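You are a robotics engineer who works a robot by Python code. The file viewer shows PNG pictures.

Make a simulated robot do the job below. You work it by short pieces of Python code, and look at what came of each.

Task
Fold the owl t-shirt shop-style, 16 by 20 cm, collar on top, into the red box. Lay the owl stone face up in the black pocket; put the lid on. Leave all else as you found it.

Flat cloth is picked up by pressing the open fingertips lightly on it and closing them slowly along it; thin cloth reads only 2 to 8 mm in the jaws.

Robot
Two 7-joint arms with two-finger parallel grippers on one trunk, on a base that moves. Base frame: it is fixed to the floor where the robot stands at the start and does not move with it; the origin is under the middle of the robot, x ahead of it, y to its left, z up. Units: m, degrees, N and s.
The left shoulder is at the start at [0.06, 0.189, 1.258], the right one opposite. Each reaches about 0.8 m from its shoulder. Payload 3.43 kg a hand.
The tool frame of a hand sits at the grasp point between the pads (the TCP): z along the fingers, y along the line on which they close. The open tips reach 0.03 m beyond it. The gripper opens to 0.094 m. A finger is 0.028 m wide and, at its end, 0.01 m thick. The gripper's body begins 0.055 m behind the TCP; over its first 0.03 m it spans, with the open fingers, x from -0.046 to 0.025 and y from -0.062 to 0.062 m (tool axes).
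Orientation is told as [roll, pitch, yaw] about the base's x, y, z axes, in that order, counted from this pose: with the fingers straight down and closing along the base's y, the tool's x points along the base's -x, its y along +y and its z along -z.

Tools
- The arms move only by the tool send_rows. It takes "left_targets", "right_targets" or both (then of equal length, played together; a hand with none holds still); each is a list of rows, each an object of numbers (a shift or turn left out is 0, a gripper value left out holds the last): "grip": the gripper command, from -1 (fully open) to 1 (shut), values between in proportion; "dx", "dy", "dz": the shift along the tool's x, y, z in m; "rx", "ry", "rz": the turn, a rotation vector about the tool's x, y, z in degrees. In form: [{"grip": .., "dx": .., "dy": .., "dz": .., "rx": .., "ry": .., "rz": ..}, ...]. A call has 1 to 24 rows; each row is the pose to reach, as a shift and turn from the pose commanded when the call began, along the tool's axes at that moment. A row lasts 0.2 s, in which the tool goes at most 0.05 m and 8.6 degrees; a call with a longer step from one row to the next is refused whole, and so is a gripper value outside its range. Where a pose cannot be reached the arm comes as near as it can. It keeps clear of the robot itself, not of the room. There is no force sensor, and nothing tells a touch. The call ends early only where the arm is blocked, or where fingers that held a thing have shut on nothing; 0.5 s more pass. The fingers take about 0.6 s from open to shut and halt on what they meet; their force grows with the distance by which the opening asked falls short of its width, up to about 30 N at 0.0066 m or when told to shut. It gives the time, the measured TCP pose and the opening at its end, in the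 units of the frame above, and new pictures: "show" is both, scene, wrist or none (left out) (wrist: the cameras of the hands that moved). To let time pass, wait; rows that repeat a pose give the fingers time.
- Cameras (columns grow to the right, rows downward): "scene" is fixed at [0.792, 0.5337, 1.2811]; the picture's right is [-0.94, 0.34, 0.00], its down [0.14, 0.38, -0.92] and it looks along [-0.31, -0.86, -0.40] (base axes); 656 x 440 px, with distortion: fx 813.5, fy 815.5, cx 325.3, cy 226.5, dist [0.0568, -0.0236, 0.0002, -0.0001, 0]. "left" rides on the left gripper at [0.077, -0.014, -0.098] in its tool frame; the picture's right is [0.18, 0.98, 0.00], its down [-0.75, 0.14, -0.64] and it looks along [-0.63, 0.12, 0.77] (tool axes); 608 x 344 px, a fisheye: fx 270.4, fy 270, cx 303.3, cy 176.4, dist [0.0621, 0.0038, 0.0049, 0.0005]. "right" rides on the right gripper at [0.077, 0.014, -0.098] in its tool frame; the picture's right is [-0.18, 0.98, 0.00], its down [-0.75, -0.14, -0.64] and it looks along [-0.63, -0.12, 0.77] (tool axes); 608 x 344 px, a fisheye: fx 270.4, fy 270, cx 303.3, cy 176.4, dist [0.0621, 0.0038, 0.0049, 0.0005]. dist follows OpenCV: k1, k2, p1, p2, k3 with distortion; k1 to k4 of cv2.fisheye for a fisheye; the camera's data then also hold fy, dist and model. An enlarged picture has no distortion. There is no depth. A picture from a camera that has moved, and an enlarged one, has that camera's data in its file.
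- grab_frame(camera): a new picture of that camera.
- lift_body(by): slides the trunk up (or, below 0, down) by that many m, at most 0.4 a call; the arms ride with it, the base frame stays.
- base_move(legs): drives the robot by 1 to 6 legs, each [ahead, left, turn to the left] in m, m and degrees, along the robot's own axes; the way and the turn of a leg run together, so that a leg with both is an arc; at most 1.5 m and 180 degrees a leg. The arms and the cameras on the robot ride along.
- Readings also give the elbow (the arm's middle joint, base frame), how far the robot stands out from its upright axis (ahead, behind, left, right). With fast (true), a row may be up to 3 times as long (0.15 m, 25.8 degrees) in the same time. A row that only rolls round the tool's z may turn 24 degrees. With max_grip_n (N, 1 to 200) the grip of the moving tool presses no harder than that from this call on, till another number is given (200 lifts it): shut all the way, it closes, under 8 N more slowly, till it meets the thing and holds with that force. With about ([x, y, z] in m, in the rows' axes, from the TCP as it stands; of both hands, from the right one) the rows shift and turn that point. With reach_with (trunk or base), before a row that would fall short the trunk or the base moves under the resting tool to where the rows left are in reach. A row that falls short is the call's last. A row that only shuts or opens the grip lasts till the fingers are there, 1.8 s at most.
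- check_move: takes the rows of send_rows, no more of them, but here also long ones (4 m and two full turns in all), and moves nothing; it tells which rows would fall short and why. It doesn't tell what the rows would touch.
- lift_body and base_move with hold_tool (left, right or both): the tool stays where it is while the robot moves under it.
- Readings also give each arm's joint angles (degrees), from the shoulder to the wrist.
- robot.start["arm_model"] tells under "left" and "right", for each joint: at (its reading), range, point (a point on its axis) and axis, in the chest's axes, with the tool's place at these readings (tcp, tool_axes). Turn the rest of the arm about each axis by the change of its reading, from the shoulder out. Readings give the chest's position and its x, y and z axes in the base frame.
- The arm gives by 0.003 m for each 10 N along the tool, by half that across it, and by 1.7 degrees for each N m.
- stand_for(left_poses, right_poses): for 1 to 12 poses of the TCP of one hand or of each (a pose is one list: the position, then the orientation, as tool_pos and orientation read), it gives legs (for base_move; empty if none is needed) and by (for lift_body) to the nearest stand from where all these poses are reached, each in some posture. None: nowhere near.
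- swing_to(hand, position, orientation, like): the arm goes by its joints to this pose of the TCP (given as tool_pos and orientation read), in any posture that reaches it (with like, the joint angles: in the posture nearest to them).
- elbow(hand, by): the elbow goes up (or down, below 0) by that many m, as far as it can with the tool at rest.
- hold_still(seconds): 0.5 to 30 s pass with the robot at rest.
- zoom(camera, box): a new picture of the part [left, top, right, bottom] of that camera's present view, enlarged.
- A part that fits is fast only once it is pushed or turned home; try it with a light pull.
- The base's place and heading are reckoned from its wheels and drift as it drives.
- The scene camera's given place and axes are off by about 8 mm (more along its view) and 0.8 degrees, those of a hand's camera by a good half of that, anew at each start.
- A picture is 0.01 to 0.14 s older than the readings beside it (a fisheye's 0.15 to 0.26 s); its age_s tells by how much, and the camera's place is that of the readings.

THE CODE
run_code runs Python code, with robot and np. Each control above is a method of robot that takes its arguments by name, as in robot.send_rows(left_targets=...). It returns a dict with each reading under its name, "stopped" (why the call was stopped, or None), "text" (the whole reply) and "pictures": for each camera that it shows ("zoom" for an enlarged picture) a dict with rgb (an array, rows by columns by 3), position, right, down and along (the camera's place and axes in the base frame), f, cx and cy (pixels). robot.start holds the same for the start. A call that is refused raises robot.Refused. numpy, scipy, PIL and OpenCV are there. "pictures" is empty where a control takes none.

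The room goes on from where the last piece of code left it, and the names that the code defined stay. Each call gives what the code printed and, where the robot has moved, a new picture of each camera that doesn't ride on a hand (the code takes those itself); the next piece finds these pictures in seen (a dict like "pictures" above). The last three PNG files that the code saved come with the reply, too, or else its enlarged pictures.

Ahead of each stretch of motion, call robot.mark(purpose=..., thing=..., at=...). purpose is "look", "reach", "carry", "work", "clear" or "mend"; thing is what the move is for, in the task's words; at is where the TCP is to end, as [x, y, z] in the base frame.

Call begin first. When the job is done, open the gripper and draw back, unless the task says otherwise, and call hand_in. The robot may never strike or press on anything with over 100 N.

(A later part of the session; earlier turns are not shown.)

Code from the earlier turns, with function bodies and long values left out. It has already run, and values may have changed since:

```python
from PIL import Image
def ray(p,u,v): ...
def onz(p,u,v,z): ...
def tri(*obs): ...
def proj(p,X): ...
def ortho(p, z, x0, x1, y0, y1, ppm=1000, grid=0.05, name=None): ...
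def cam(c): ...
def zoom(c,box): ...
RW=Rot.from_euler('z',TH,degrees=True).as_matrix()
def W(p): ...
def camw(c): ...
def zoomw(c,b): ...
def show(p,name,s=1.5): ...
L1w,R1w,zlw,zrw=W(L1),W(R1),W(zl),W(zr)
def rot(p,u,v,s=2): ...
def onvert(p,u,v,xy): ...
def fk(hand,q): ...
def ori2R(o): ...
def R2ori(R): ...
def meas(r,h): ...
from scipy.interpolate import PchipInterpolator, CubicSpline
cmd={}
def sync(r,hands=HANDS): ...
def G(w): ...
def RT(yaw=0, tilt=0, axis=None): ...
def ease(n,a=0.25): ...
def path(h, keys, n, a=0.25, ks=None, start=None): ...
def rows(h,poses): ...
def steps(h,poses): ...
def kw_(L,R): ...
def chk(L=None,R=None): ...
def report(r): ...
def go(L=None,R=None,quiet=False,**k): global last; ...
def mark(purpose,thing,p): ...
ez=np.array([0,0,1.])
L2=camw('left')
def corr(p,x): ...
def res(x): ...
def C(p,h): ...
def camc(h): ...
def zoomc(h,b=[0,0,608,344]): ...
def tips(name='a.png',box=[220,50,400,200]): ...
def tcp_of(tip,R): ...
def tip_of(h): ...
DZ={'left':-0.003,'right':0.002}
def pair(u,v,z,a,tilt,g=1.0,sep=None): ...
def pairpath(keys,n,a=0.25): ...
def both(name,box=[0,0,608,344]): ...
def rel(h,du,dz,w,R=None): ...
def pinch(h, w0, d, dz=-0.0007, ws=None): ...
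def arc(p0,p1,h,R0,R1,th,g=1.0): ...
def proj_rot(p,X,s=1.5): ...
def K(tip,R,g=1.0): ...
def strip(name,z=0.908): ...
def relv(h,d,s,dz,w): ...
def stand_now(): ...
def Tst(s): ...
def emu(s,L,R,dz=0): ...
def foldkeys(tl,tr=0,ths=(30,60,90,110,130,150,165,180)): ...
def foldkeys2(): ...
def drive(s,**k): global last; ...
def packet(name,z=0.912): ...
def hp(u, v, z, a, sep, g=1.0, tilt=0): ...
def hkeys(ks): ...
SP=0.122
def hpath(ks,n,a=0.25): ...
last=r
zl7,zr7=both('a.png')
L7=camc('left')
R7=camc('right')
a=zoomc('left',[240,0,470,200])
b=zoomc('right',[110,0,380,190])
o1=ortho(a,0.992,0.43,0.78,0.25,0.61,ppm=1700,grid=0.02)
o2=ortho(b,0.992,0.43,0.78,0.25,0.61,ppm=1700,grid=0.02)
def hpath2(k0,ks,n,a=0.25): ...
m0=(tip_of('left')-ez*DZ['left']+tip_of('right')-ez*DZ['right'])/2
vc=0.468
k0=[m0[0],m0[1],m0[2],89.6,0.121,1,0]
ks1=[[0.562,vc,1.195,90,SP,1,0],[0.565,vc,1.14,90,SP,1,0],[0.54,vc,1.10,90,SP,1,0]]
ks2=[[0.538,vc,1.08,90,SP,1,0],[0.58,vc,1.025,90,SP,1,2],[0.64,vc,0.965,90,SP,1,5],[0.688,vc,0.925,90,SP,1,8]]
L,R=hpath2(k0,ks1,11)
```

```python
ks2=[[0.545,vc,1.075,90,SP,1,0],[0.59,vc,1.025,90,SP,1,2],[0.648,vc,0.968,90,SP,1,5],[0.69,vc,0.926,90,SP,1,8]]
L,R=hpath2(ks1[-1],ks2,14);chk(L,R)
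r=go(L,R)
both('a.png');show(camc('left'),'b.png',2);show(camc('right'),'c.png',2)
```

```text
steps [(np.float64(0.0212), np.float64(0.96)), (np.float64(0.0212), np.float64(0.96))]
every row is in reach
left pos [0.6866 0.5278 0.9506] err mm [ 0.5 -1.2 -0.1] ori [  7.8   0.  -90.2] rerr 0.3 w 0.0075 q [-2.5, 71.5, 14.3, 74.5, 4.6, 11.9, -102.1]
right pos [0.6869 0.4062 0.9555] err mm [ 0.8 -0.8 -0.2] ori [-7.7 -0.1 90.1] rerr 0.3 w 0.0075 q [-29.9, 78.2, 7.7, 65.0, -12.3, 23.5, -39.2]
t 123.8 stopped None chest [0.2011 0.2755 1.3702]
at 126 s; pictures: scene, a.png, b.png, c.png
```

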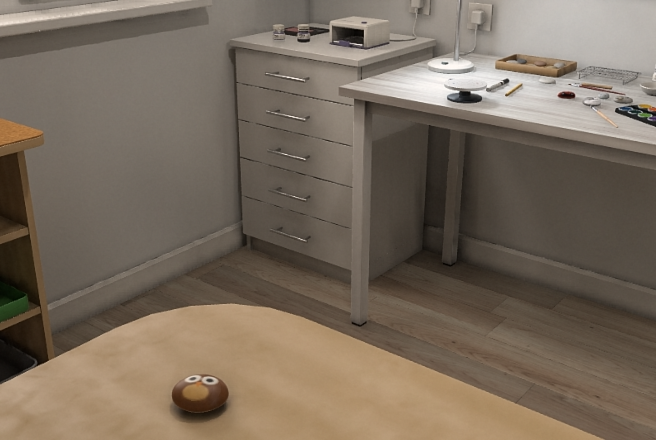

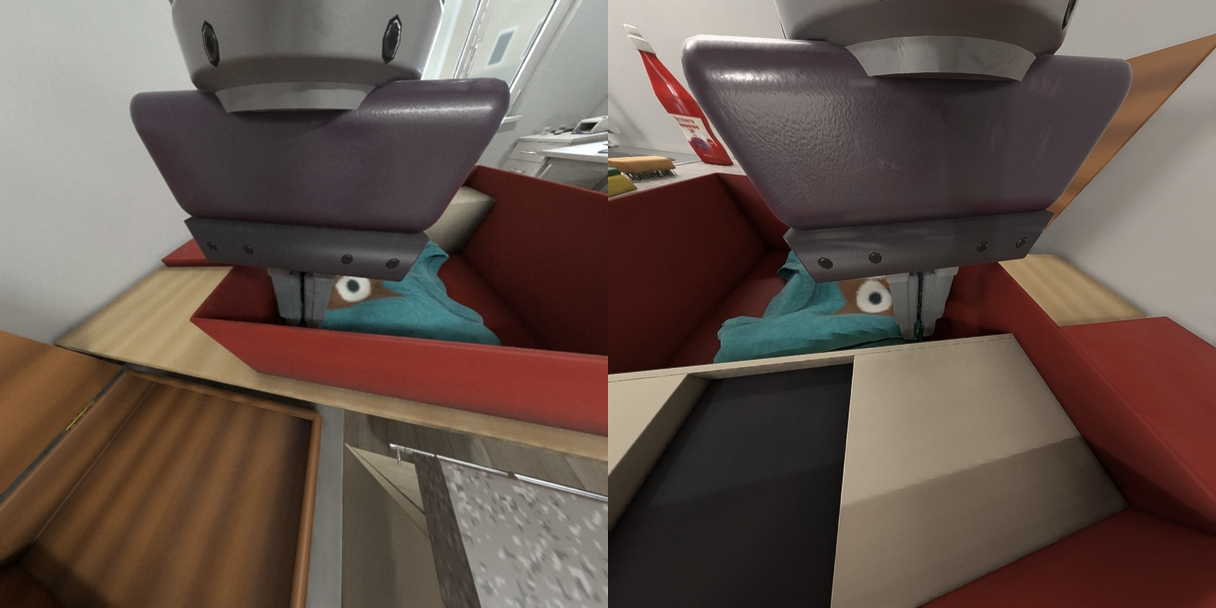

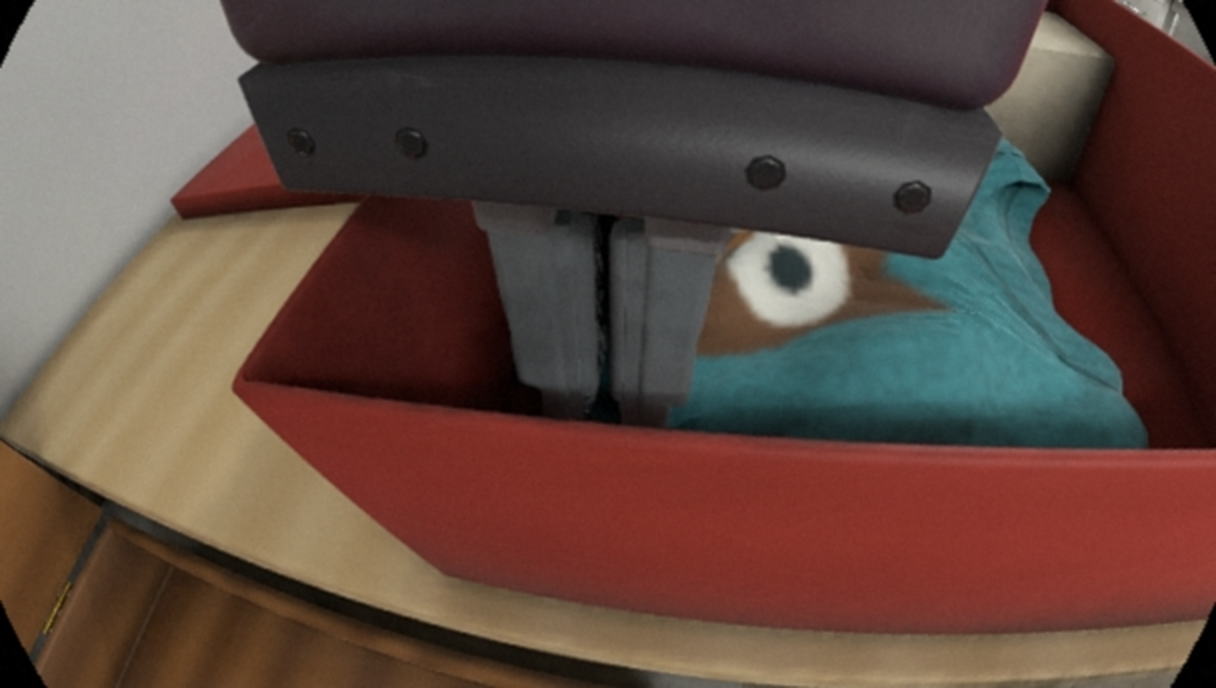

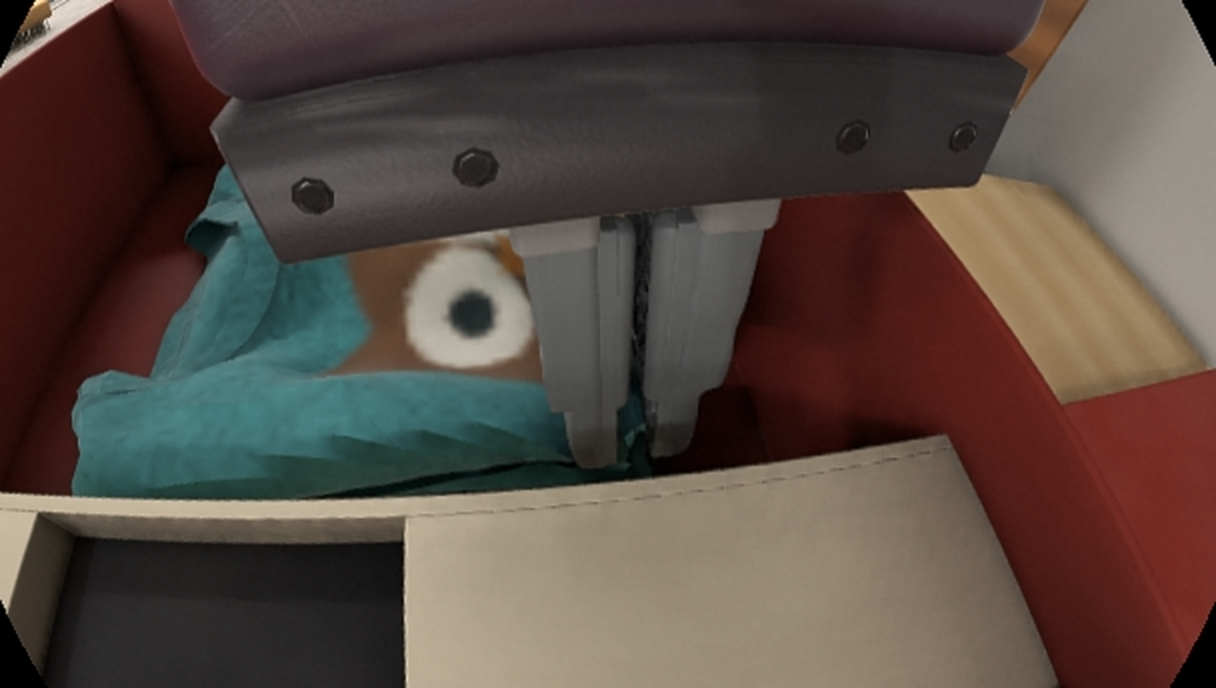

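```python
d=[1,0,0]
seq=[(0.002,-0.002,0.02),(0.006,-0.002,0.028),(0.008,0.004,0.028),(0.010,0.015,0.028),(0.010,0.03,0.028),(0.004,0.06,0.028),(-0.012,0.095,0.028),(-0.035,0.125,0.028),(-0.06,0.145,0.028)]
L=[relv('left',d,*k) for k in seq];R=[relv('right',d,*k) for k in seq]
chk(L,R)
mark('clear','owl t-shirt',L[-1][0])
r=go(L,R)
both('a.png');a=zoomc('left',[170,10,440,230]);b=zoomc('right',[170,10,440,230])
Image.fromarray(np.hstack([a['rgb'][::-1,::-1],b['rgb'][::-1,::-1]])).save('b.png')
o1=ortho(a,0.925,0.47,0.75,0.33,0.59,ppm=2300,grid=0.02);o2=ortho(b,0.925,0.47,0.75,0.33,0.59,ppm=2300,grid=0.02)
Image.fromarray(np.hstack([o1,o2])).save('c.png')
```

```text
steps [(np.float64(0.0385), np.float64(0.0)), (np.float64(0.0385), np.float64(0.0))]
every row is in reach
left pos [0.6256 0.528  1.0958] err mm [-0.6 -1.   0.1] ori [  8.2   0.  -90.1] rerr 0.2 w 0.0286 q [-1.3, 39.6, 19.4, 102.3, 6.6, 10.6, -105.2]
right pos [0.6258 0.4054 1.1013] err mm [-0.3 -1.6  0.6] ori [-8.  -0.3 90.1] rerr 0.3 w 0.0276 q [-34.8, 47.6, 12.7, 91.2, -13.7, 23.2, -32.9]
t 132.5 stopped None chest [0.1988 0.2753 1.37  ]
at 132 s; pictures: scene, a.png, b.png, c.png
```

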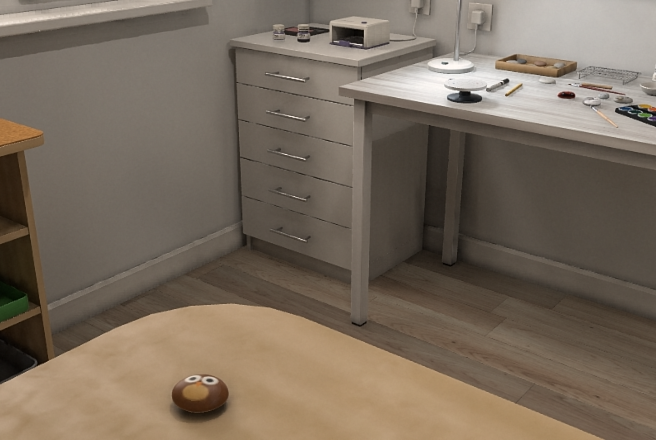

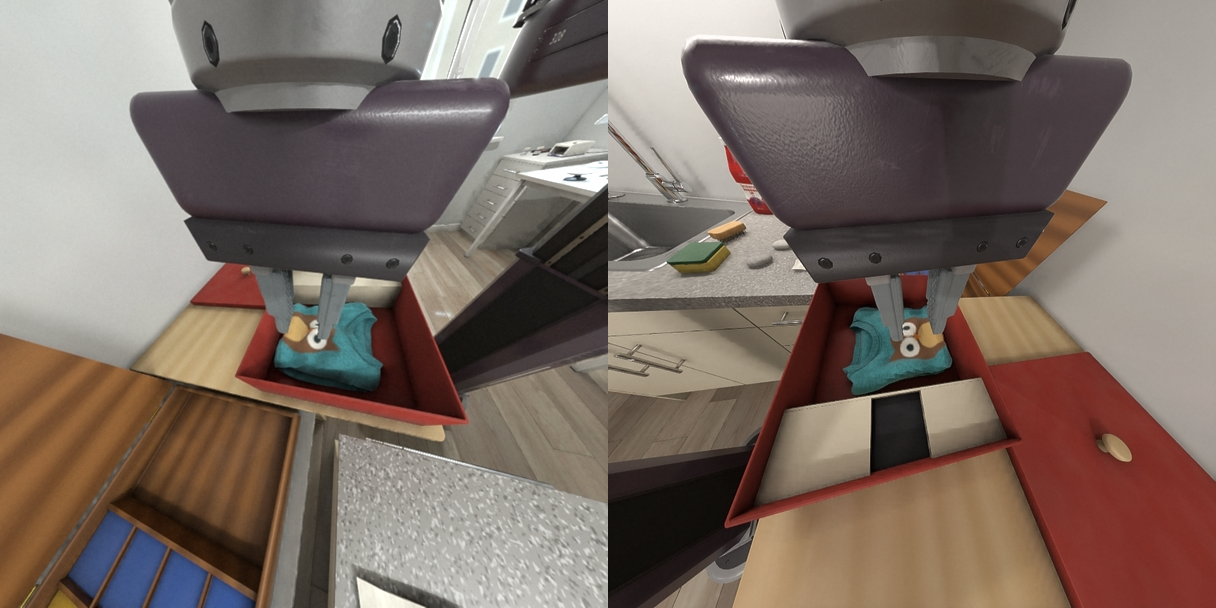

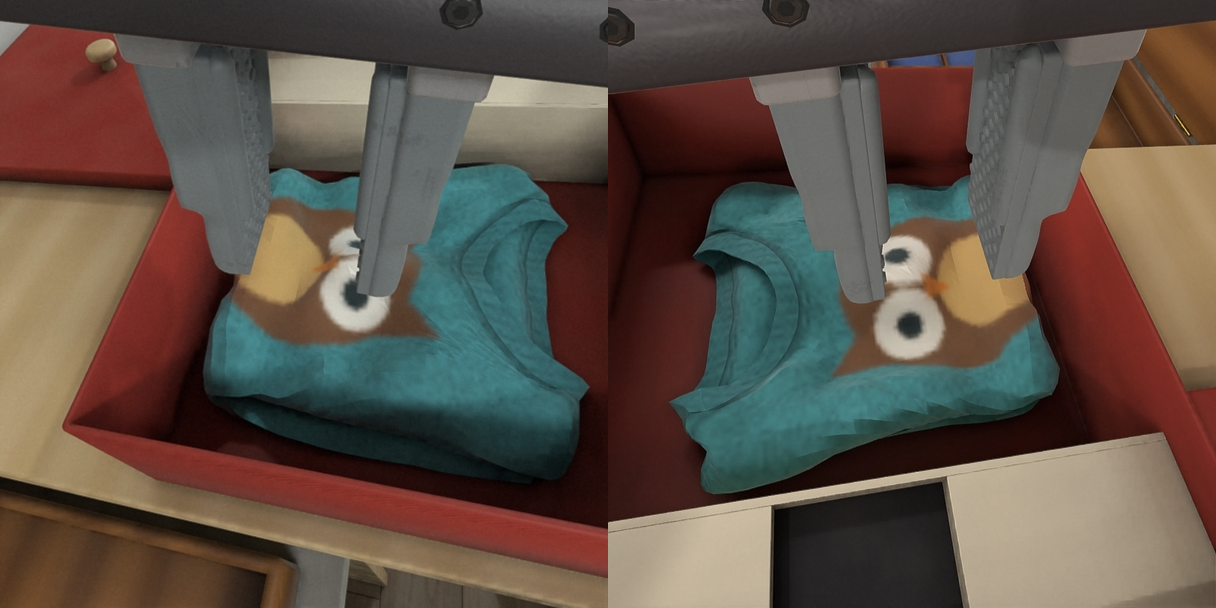

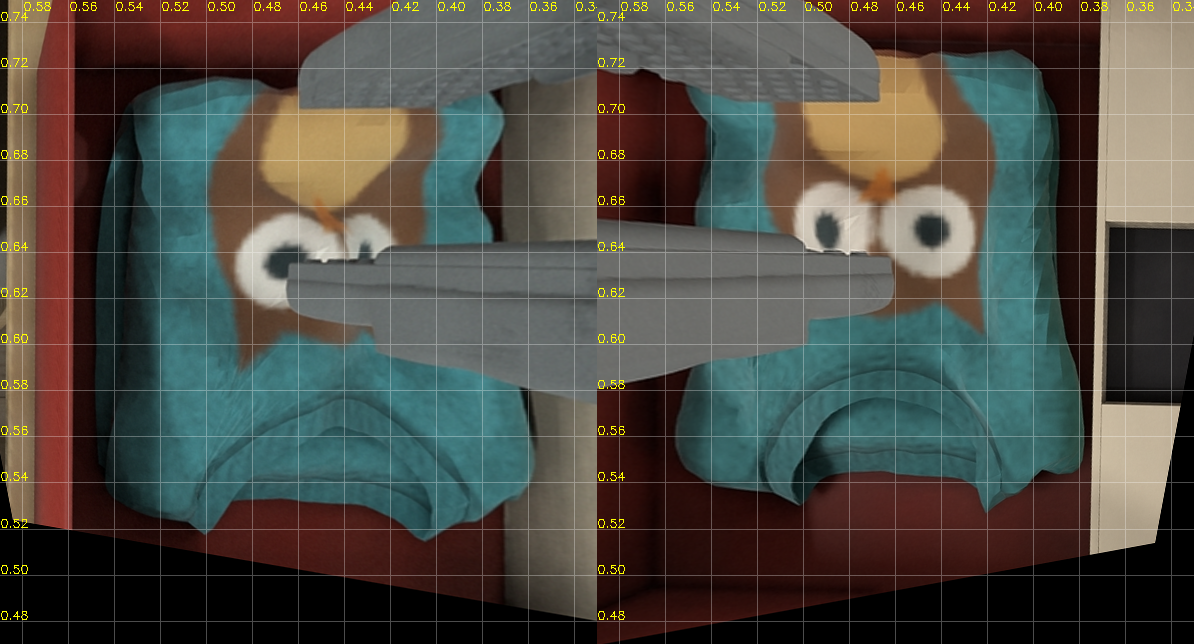

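```python
T=lambda qa,qb:tri(rot(a,*qa,1),rot(b,*qb,1))
print('collar tip L',T((588,386),(87,256)));print('collar tip R',T((567,224),(62,402)))
print('neck front',T((462,258),(206,318)));print('beak',T((312,270),(339,287)))
print('eye L',T((356,293),(286,256)),'eye R',T((356,246),(302,324)))
print('ear L',T((438,337),(228,240)))
for z in (0.91,0.92,0.93,0.94):
    print(z,'left edge',[onz(*rot(a,*q,1),z)[:2].round(3).tolist() for q in [(530,484),(380,468),(245,425),(565,475),(207,390),(208,340)]])
    print(z,'right edge',[onz(*rot(b,*q,1),z)[:2].round(3).tolist() for q in [(100,490),(170,478),(300,432),(420,412),(449,380),(425,290)]])
```

```text
collar tip L (array([0.5254, 0.5018, 0.9269]), [0.0066, 0.0066])
collar tip R (array([0.5255, 0.4164, 0.94  ]), [0.0056, 0.0056])
neck front (array([0.5875, 0.4467, 0.945 ]), [0.0097, 0.0097])
beak (array([0.6668, 0.4584, 0.9375]), [0.0056, 0.0056])
eye L (array([0.6379, 0.4758, 0.9479]), [0.0054, 0.0054]) eye R (array([0.6426, 0.4396, 0.9371]), [0.0048, 0.0048])
ear L (array([0.6008, 0.4929, 0.9449]), [0.0114, 0.0114])
0.91 left edge [[0.545, 0.544], [0.614, 0.549], [0.686, 0.54], [0.53, 0.538], [0.713, 0.526], [0.722, 0.498]]
0.91 right edge [[0.545, 0.383], [0.576, 0.383], [0.642, 0.394], [0.709, 0.393], [0.732, 0.407], [0.737, 0.464]]
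0.92 left edge [[0.547, 0.546], [0.614, 0.551], [0.683, 0.543], [0.532, 0.54], [0.709, 0.529], [0.717, 0.502]]
0.92 right edge [[0.547, 0.382], [0.577, 0.381], [0.64, 0.391], [0.705, 0.391], [0.727, 0.405], [0.732, 0.459]]
0.93 left edge [[0.549, 0.548], [0.613, 0.553], [0.68, 0.545], [0.535, 0.543], [0.705, 0.532], [0.713, 0.506]]
0.93 right edge [[0.549, 0.38], [0.578, 0.38], [0.638, 0.389], [0.701, 0.389], [0.722, 0.402], [0.727, 0.455]]
0.94 left edge [[0.551, 0.55], [0.613, 0.555], [0.677, 0.547], [0.537, 0.545], [0.701, 0.534], [0.709, 0.509]]
0.94 right edge [[0.55, 0.378], [0.578, 0.378], [0.637, 0.387], [0.697, 0.387], [0.717, 0.399], [0.722, 0.45]]
at 132 s; pictures: none, as the robot has not moved
```

```python
R8=camc('right');L8=camc('left')
zp=zoomc('right',[250,-0,410,90]);zp2=zoomc('right',[0,0,608,344])
print({k:v for k,v in zp.items() if k!='rgb'})
show(zp,'a.png');show(zp2,'b.png')
o=ortho(zp2,0.975,0.45,1.1,0.08,0.6,ppm=1500,grid=0.02,name='c.png')
```

```text
{'position': array([0.5947, 0.3306, 1.1942]), 'right': array([-0.974 ,  0.1821, -0.1345]), 'down': array([0.0507, 0.7545, 0.6544]), 'along': array([ 0.2208,  0.6305, -0.7441]), 'f': 875.1, 'cx': 197.3, 'cy': 788.3, 'age_s': 0.173}
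at 132 s; pictures: a.png, b.png, c.png
```

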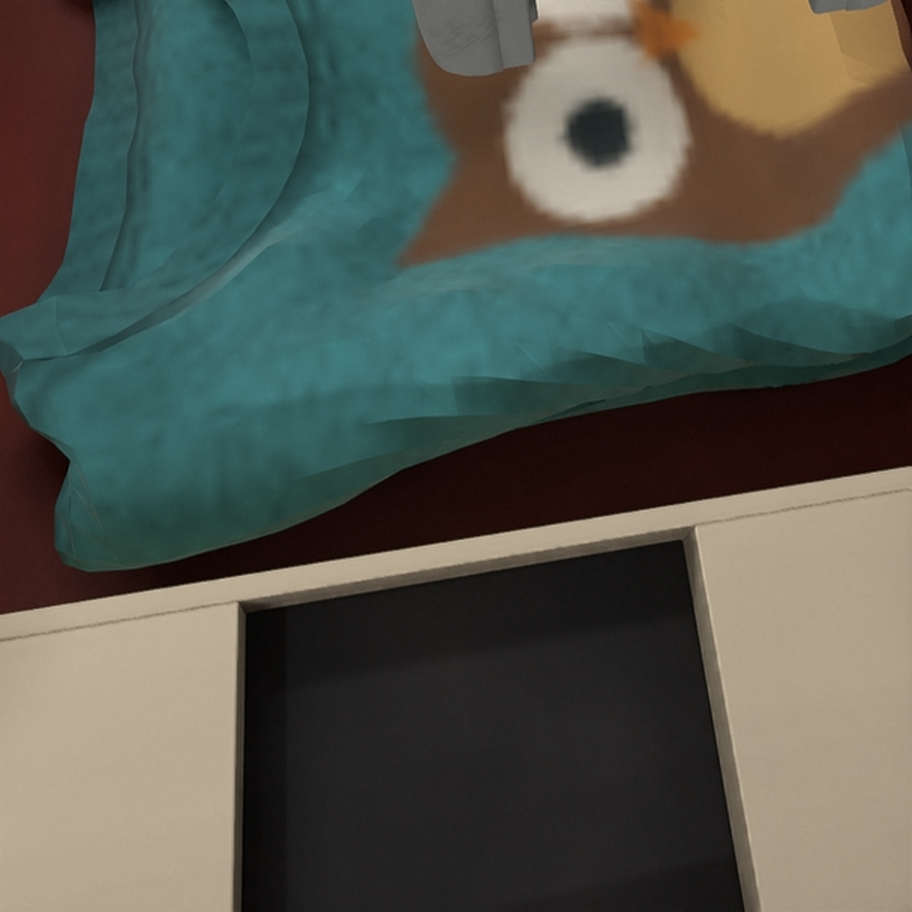

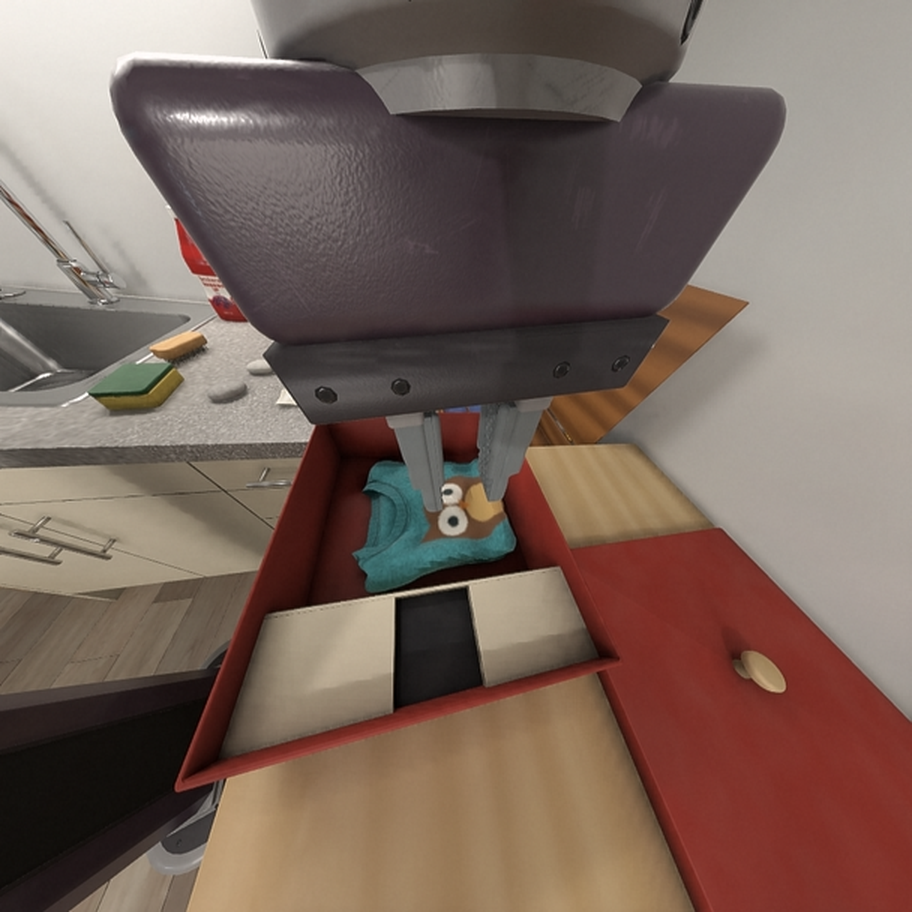

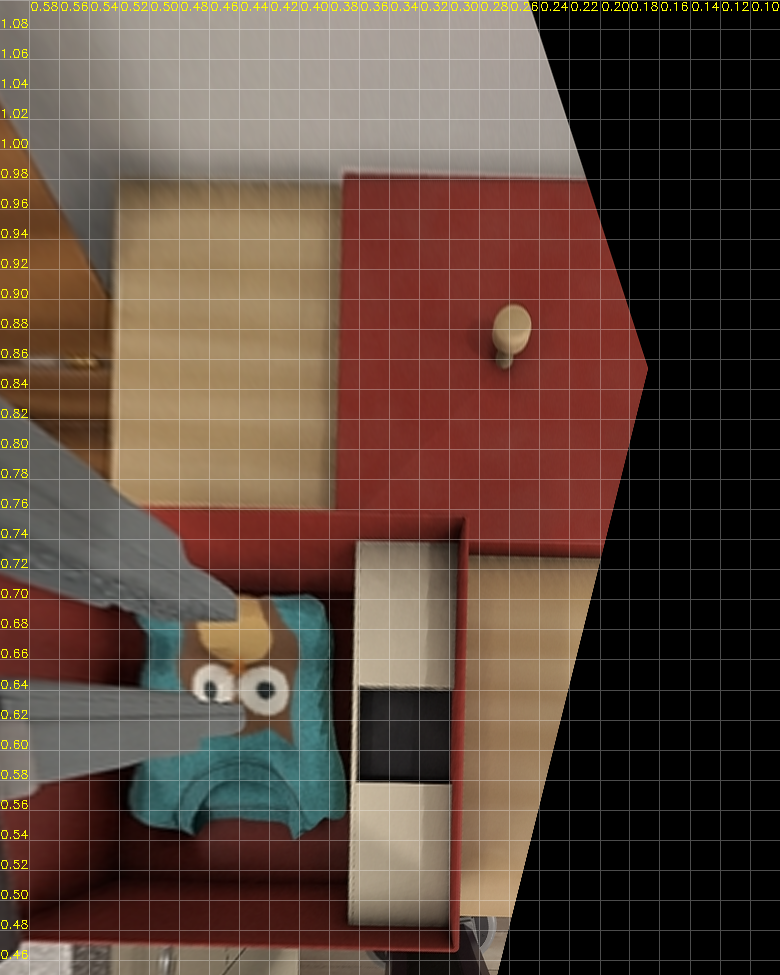

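```python
for qt,qb in [((696,526),(682,541)),((238,602),(246,614))]:
    t=onz(*rot(zp,*qt,1.5),0.975);print(t,onvert(*rot(zp,*qb,1.5),t))
# insert height from two right-camera views
print('ins far corner',tri(rot(zp2,557,567,1.5),rot(R7,916,579)))
print('box FR',tri(rot(zp2,619,660,1.5),rot(R7,965,660)))
# lid corners
for z in (0.915,0.92,0.925):
    print(z,'R7',[onz(*rot(zr7,*q,1),z)[:2].round(4).tolist() for q in [(479,354),(485,538)]],'L7',[onz(*rot(L7,*q),z)[:2].round(4).tolist() for q in [(189,371),(299,227),(477,243)]])
print('L2',[onz(*rot(C(L2,'left'),*q),0.92).round(4).tolist() for q in [(122,414),(720,667)]])
print('R1',[onz(*rot(C(R1w,'right'),*q),z).round(4).tolist() for q,z in [((130,419),0.902)]],onvert(*rot(C(R1w,'right'),127,404),onz(*rot(C(R1w,'right'),130,419),0.902)))
ss=zoomw('scene',[160,350,240,430]);Image.fromarray(ss['rgb']).save('a.png');print(ss['rgb'].shape,ss['f'])
ortho(zr7,0.92,0.72,1.1,0.08,0.46,ppm=1600,grid=0.02,name='b.png');ortho(zl7,0.92,0.72,1.1,0.08,0.46,ppm=1600,grid=0.02,name='c.png');
```

```text
[0.6431 0.3617 0.975 ] [0.6431 0.3617 0.9633]
[0.5781 0.3631 0.975 ] [0.5783 0.3632 0.9631]
ins far corner (array([0.7537, 0.3643, 0.9527]), [0.0027, 0.0027])
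box FR (array([0.7491, 0.292 , 0.9838]), [0.0015, 0.0015])
0.915 R7 [[1.0708, 0.3807], [0.7791, 0.1157]] L7 [[1.0558, 0.3802], [1.0528, 0.1138], [0.7676, 0.1127]]
0.92 R7 [[1.0644, 0.3801], [0.776, 0.1182]] L7 [[1.0497, 0.3827], [1.0467, 0.1193], [0.7647, 0.1182]]
0.925 R7 [[1.058, 0.3795], [0.7729, 0.1206]] L7 [[1.0435, 0.3852], [1.0405, 0.1248], [0.7618, 0.1237]]
L2 [[1.0488, 0.1118, 0.92], [0.7648, 0.1136, 0.92]]
R1 [[0.7714, 0.1225, 0.902]] [0.7772 0.1184 0.9136]
(444, 656, 3) 4545.1
at 132 s; pictures: a.png, b.png, c.png
```

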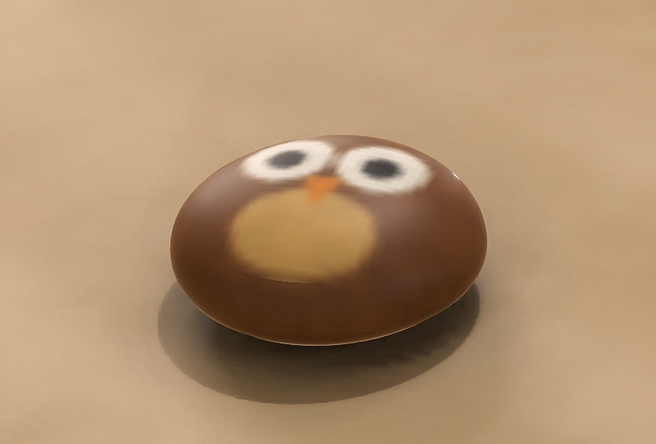

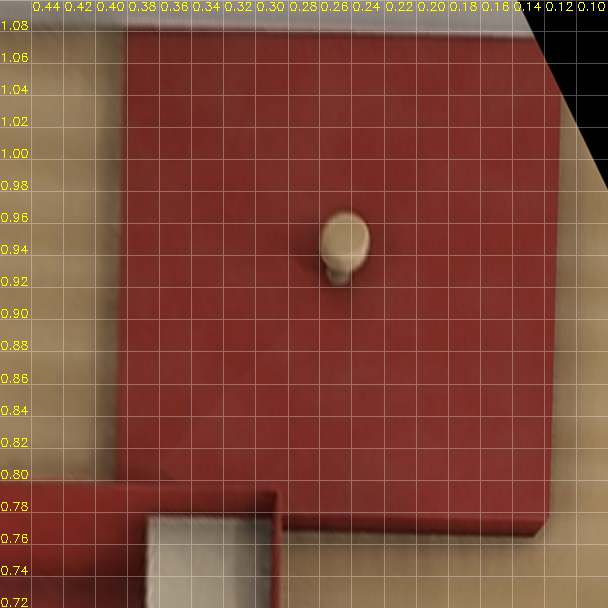

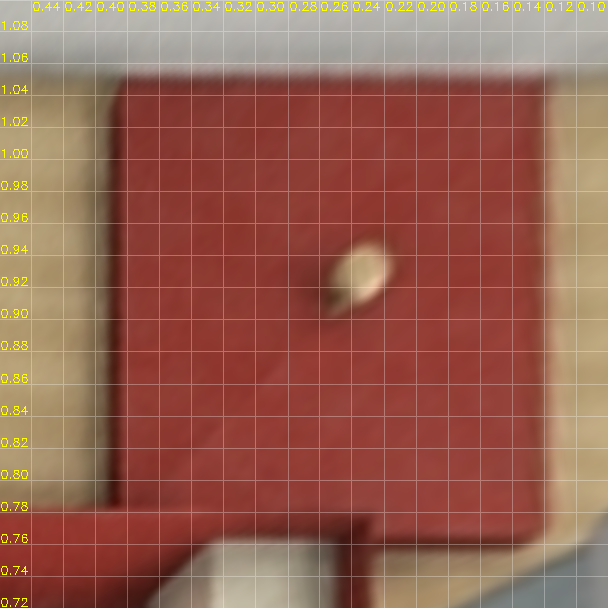

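```python
g7=G(0.07)
park=(np.array([0.62,0.55,1.13]),RT(-45),G(0.06))
Rk=[(np.array([0.60,-0.2,1.06]),RT(70),g7),(np.array([0.60,-0.38,1.0]),RT(60),g7),(np.array([0.60,-0.38,0.94]),RT(60),g7),(np.array([0.61,-0.2,1.05]),RT(70),g7),(np.array([0.62,0.1,1.07]),RT(85),g7),(np.array([0.61,0.33,1.06]),RT(90),g7),(np.array([0.61,0.33,1.006]),RT(90),g7),(np.array([0.61,0.3,1.08]),RT(90),g7),(np.array([0.6,0.1,1.06]),RT(90),g7)]
Lk=[park]*len(Rk)
Lk2=[(np.array([0.8,0.35,1.08]),RT(0),g7),(np.array([0.91,0.25,1.0]),RT(0),g7),(np.array([0.91,0.25,0.95]),RT(0),g7),(np.array([0.89,0.25,1.07]),RT(0),g7),(np.array([0.75,0.35,1.08]),RT(-45),g7),(np.array([0.61,0.434,1.08]),RT(-90),g7),(np.array([0.61,0.434,1.03]),RT(-90),g7)]
Rk2=[Rk[-1]]*len(Lk2)
for s,dz in [((0.32,0.1,0),0),((0.32,0.1,0),-0.04),((0.31,0.08,-5),0),((0.325,0.07,0),0),((0.33,0.1,5),0)]:
    emu(s,Lk+Lk2,Rk+Rk2,dz)
```

```text
(0.32, 0.1, 0) 0 every row is in reach
(0.32, 0.1, 0) -0.04 every row is in reach
(0.31, 0.08, -5) 0 every row is in reach
(0.325, 0.07, 0) 0 every row is in reach
(0.33, 0.1, 5) 0 every row is in reach
at 132 s; pictures: scene
```

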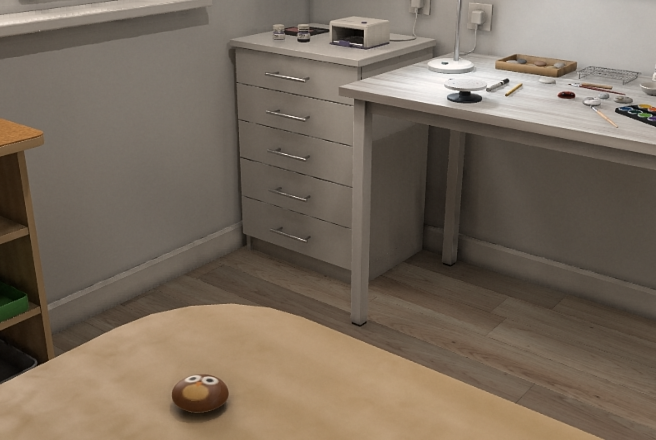

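```python
mark('reach','owl stone',[0.605,-0.378,1.02])
r=drive((0.315,0.08,-2));report(r)
L9=camc('left');R9=camc('right');zl9=zoomc('left');zr9=zoomc('right')
for wait in [(cmd['left']['p'],cmd['left']['R'],cmd['left']['g']),(np.array([0.86,0.27,1.09]),RT(-20,10),G(0.06))]:
    emu(stand_now(),[wait]*len(Rk),Rk)
show(L9,'a.png',2);show(R9,'b.png',2);show(zr9,'c.png')
```

```text
stand [ 0.3128  0.0773 -2.3   ] None
left pos [0.7856 0.2332 1.0949] err mm [0. 0. 0.] ori [   7.9    0.  -102.4] rerr 0.0 w 0.0286 q [-1.4, 39.7, 19.3, 102.2, 6.4, 10.8, -105.0]
right pos [0.7602 0.1138 1.1004] err mm [0. 0. 0.] ori [-7.7 -0.1 77.8] rerr 0.0 w 0.0276 q [-34.9, 47.8, 12.5, 90.9, -13.7, 23.6, -32.8]
t 134.7 stopped None chest [0.3164 0.0766 1.37  ]
[ 0.3128  0.0773 -2.3   ] 0 every row is in reach
[ 0.3128  0.0773 -2.3   ] 0 every row is in reach
at 135 s; pictures: scene, a.png, b.png, c.png
```

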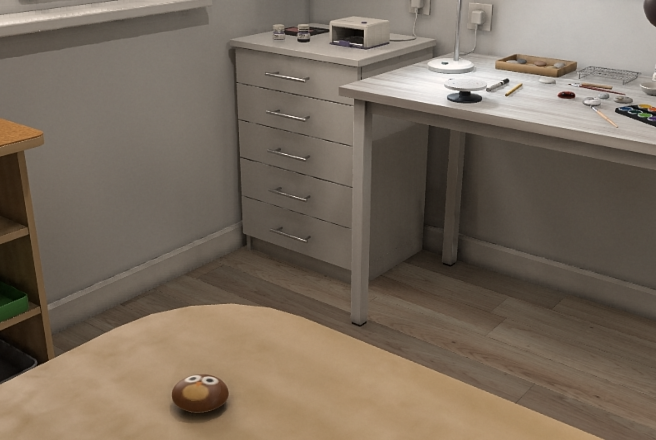

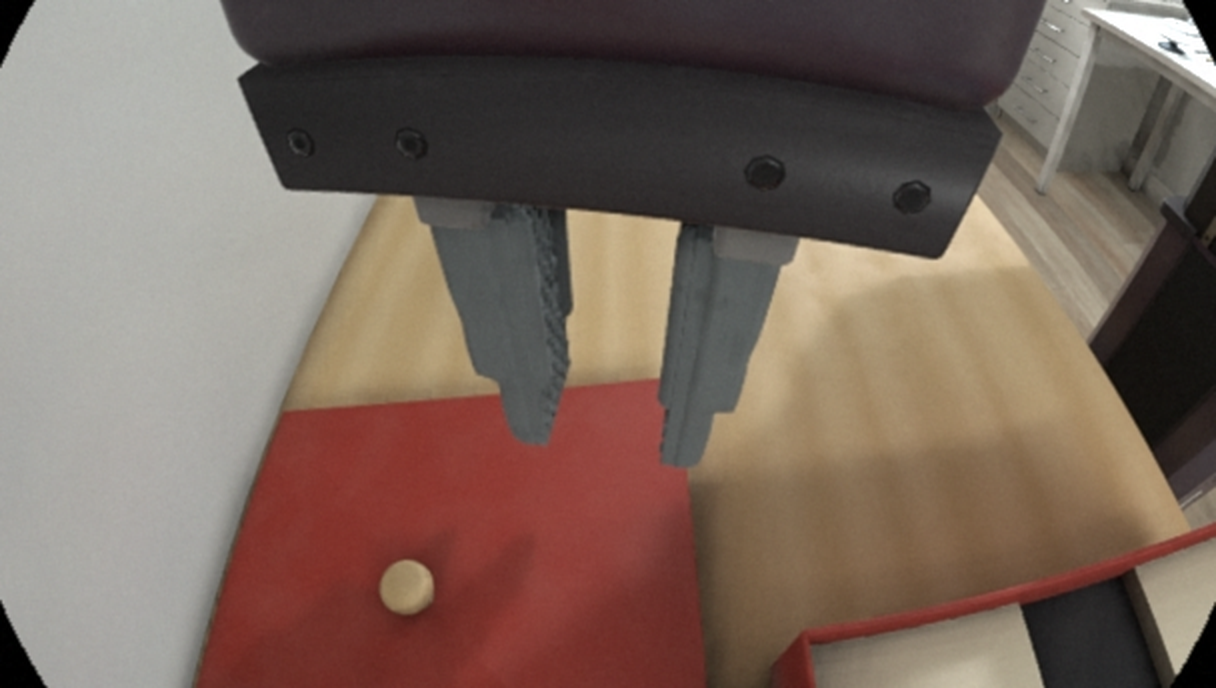

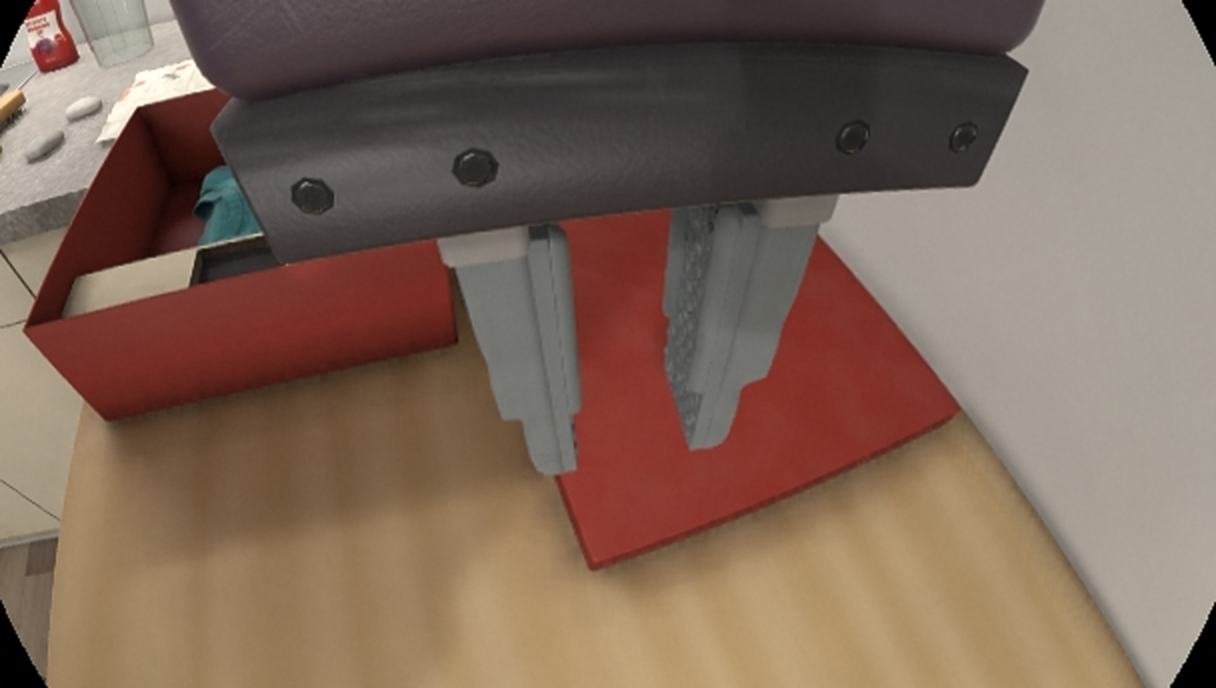

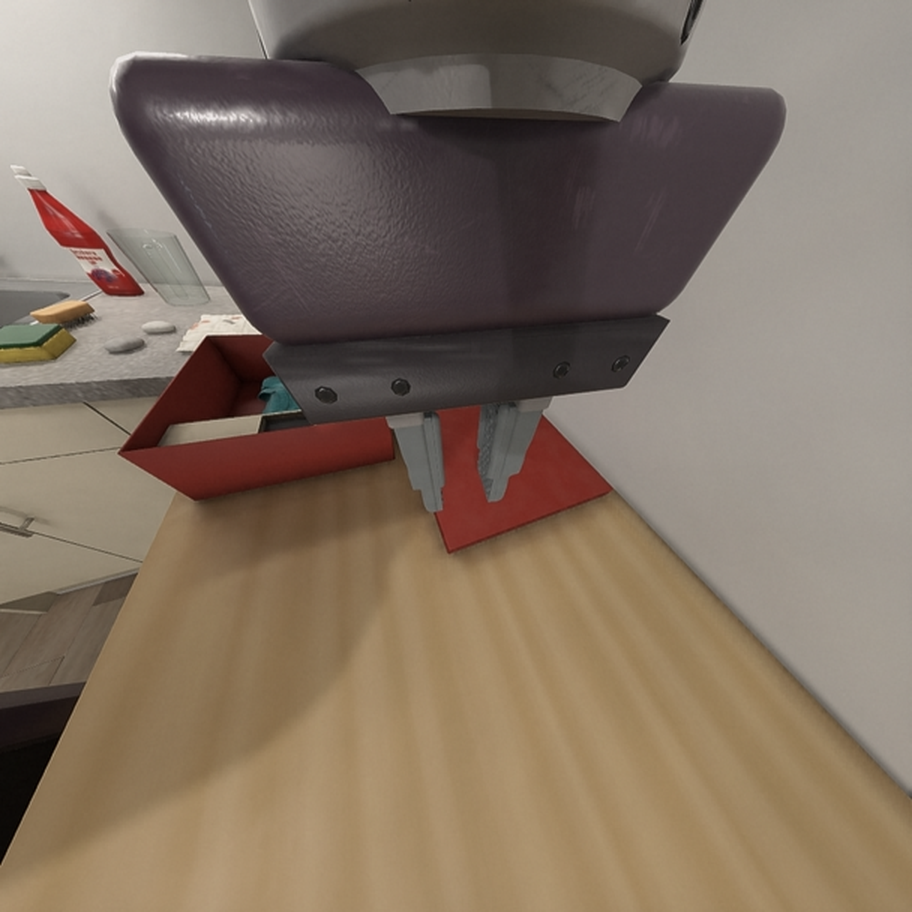

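```python
zl9b=zoomc('left',[0,0,608,200])
ps=np.array([0.61,-0.376,1.0])
R=path('right',[(np.array([0.67,-0.16,1.07]),RT(68,3),g7),(ps,RT(60),g7)],16)
chk(None,R)
mark('reach','owl stone',ps)
r=go(None,R)
a=zoomc('right',[230,60,380,210]);show(a,'a.png')
ortho(a,0.915,0.57,0.65,-0.42,-0.34,ppm=8000,grid=0.01,name='b.png');S10=camw('scene')
```

```text
steps [(np.float64(0.0402), np.float64(1.51))]
right hand would fall short: row 15, 16 (row 15: joint 5 at its end (1 is at the shoulder); short by 0.009 m and 0.0 degrees; another posture of the arm reaches the last pose; with reach_with the robot looks for a place from which the rows are in reach)
left pos [0.784  0.2329 1.0961] err mm [-1.6 -0.3  1.2] ori [   8.     0.1 -102.4] rerr 0.1 w 0.0286 q [-1.3, 37.5, 26.8, 96.9, 6.4, 10.9, -105.0]
right pos [ 0.6127 -0.3578  1.0073] err mm [ 2.7 18.2  7.3] ori [-0.7 -0.3 60.7] rerr 1.0 w 0.0694 q [42.6, 70.7, -11.1, 119.4, -114.0, -0.6, 8.4]
t 139.8 stopped None chest [0.3144 0.0762 1.3808]
at 140 s; pictures: scene, a.png, b.png
```

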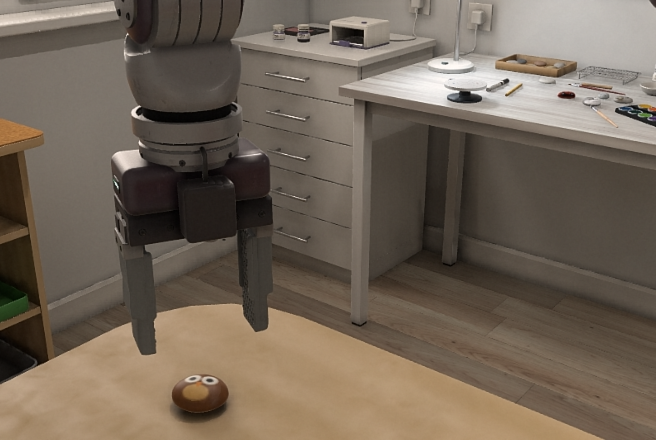

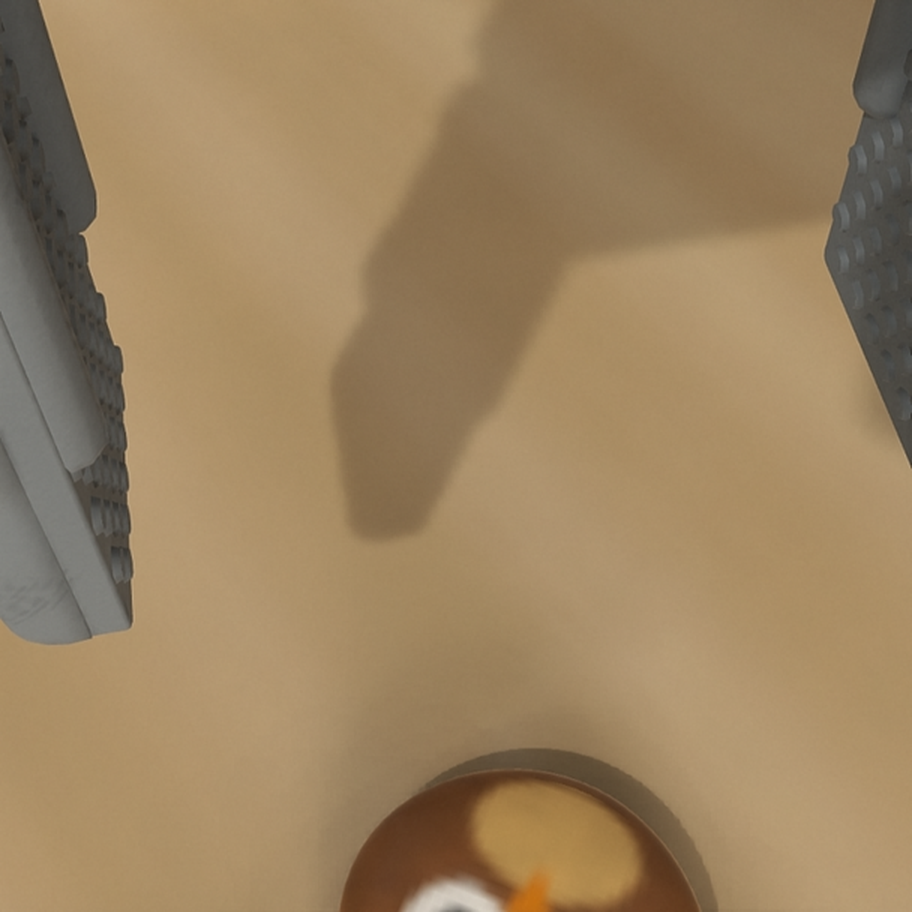

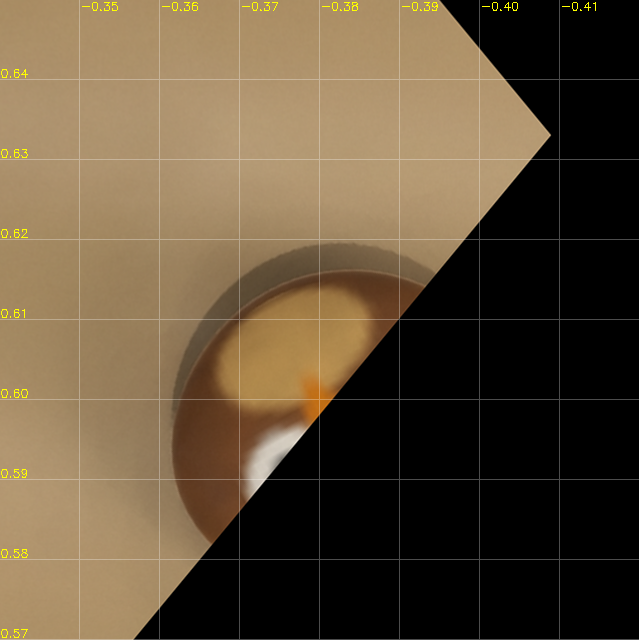

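```python
print(last['text'][:600]);sync(last)
a=zoomc('right',[240,0,370,110]);show(a,'a.png')
ortho(a,0.914,0.555,0.635,-0.425,-0.345,ppm=8000,grid=0.01,name='b.png')
ps=np.array([0.594,-0.384,0.99])
chk(None,path('right',[(ps,RT(60),g7),(ps-ez*0.05,RT(60),g7)],8))
```

```text
time_s: 139.8
left_tool_pos: [0.5393, 0.6149, 1.0961]
left_orientation: [8.0, 0.1, -70.2]
left_gripper_width: 0.0286
left_joint angles: [-1.3, 37.5, 26.8, 96.9, 6.4, 10.9, -105.0]
left_elbow: [0.4041, 0.5481, 1.545]
right_tool_pos: [0.7091, 0.0237, 1.0073]
right_orientation: [-0.7, -0.3, 92.9]
right_gripper_width: 0.0694
right_joint angles: [42.6, 70.7, -11.1, 119.4, -114.0, -0.6, 8.4]
right_elbow: [0.666, 0.0308, 1.484]
right hand out of reach, approached as far as the arm can: row 15 (row 15: joint 5 at its end (1 is at the shoulder); short by 0.009 m and 0.0 degrees)
right joints allow a tu
steps [(np.float64(0.0145), np.float64(0.37))]
every row is in reach
at 140 s; pictures: scene, a.png, b.png
```

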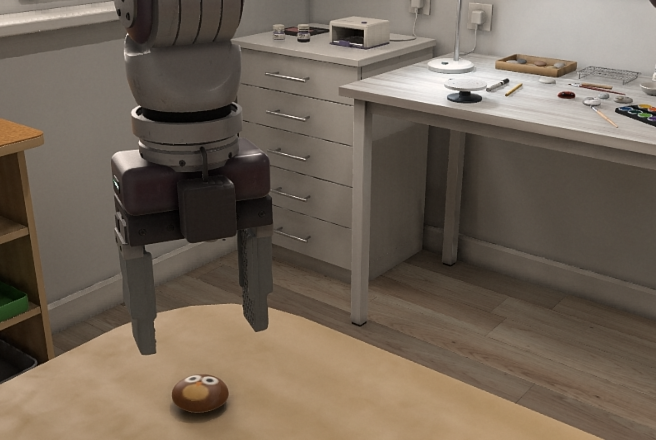

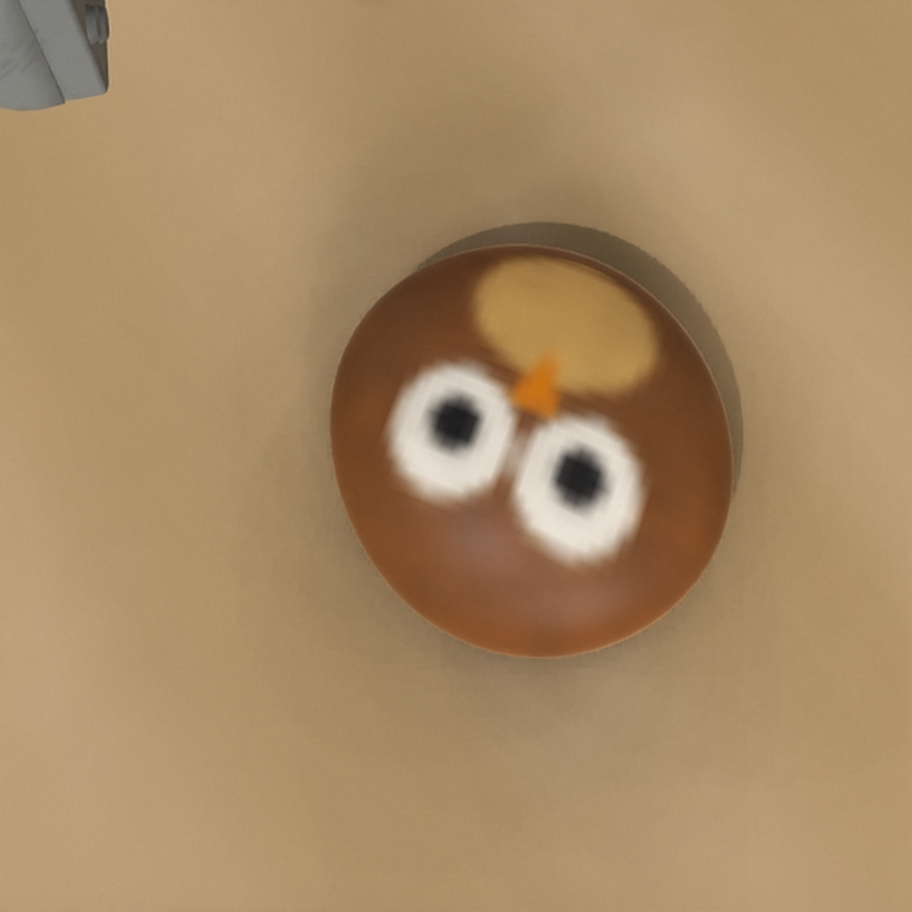

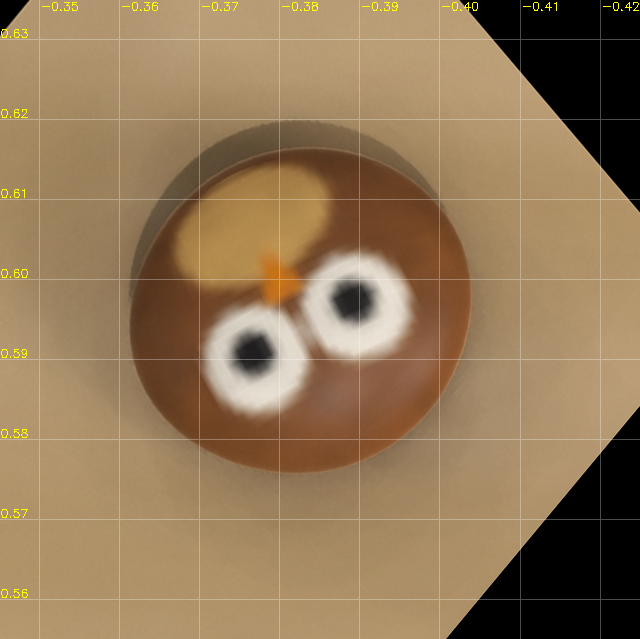

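```python
ps=np.array([0.596,-0.3825,0.985])
mark('reach','owl stone',ps)
r=robot.swing_to(hand='right',position=[float(x) for x in RW@ps],orientation=[float(x) for x in R2ori(RW@RT(60))],like=[48,55,16,104,0,5,-110]);last=r
sync(r);report(r)
cmd['right']['p']=ps.copy();cmd['right']['R']=RT(60)
a=zoomc('right',[200,20,400,200]);show(a,'a.png')
ortho(a,0.914,0.555,0.635,-0.425,-0.345,ppm=8000,grid=0.01,name='b.png');
```

```text
left pos [0.7843 0.2329 1.0958] err mm [0. 0. 0.] ori [   8.     0.1 -102.4] rerr 0.0 w 0.0286 q [-1.3, 37.8, 26.8, 96.7, 6.5, 10.8, -105.1]
right pos [ 0.5956 -0.3841  0.9843] err mm [0. 0. 0.] ori [ 0.2  0.2 60. ] rerr 0.0 w 0.0694 q [47.2, 73.4, -7.3, 112.2, -6.8, 1.7, -102.7]
t 142.5 stopped None chest [0.3147 0.0759 1.3818]
at 143 s; pictures: scene, a.png, b.png
```

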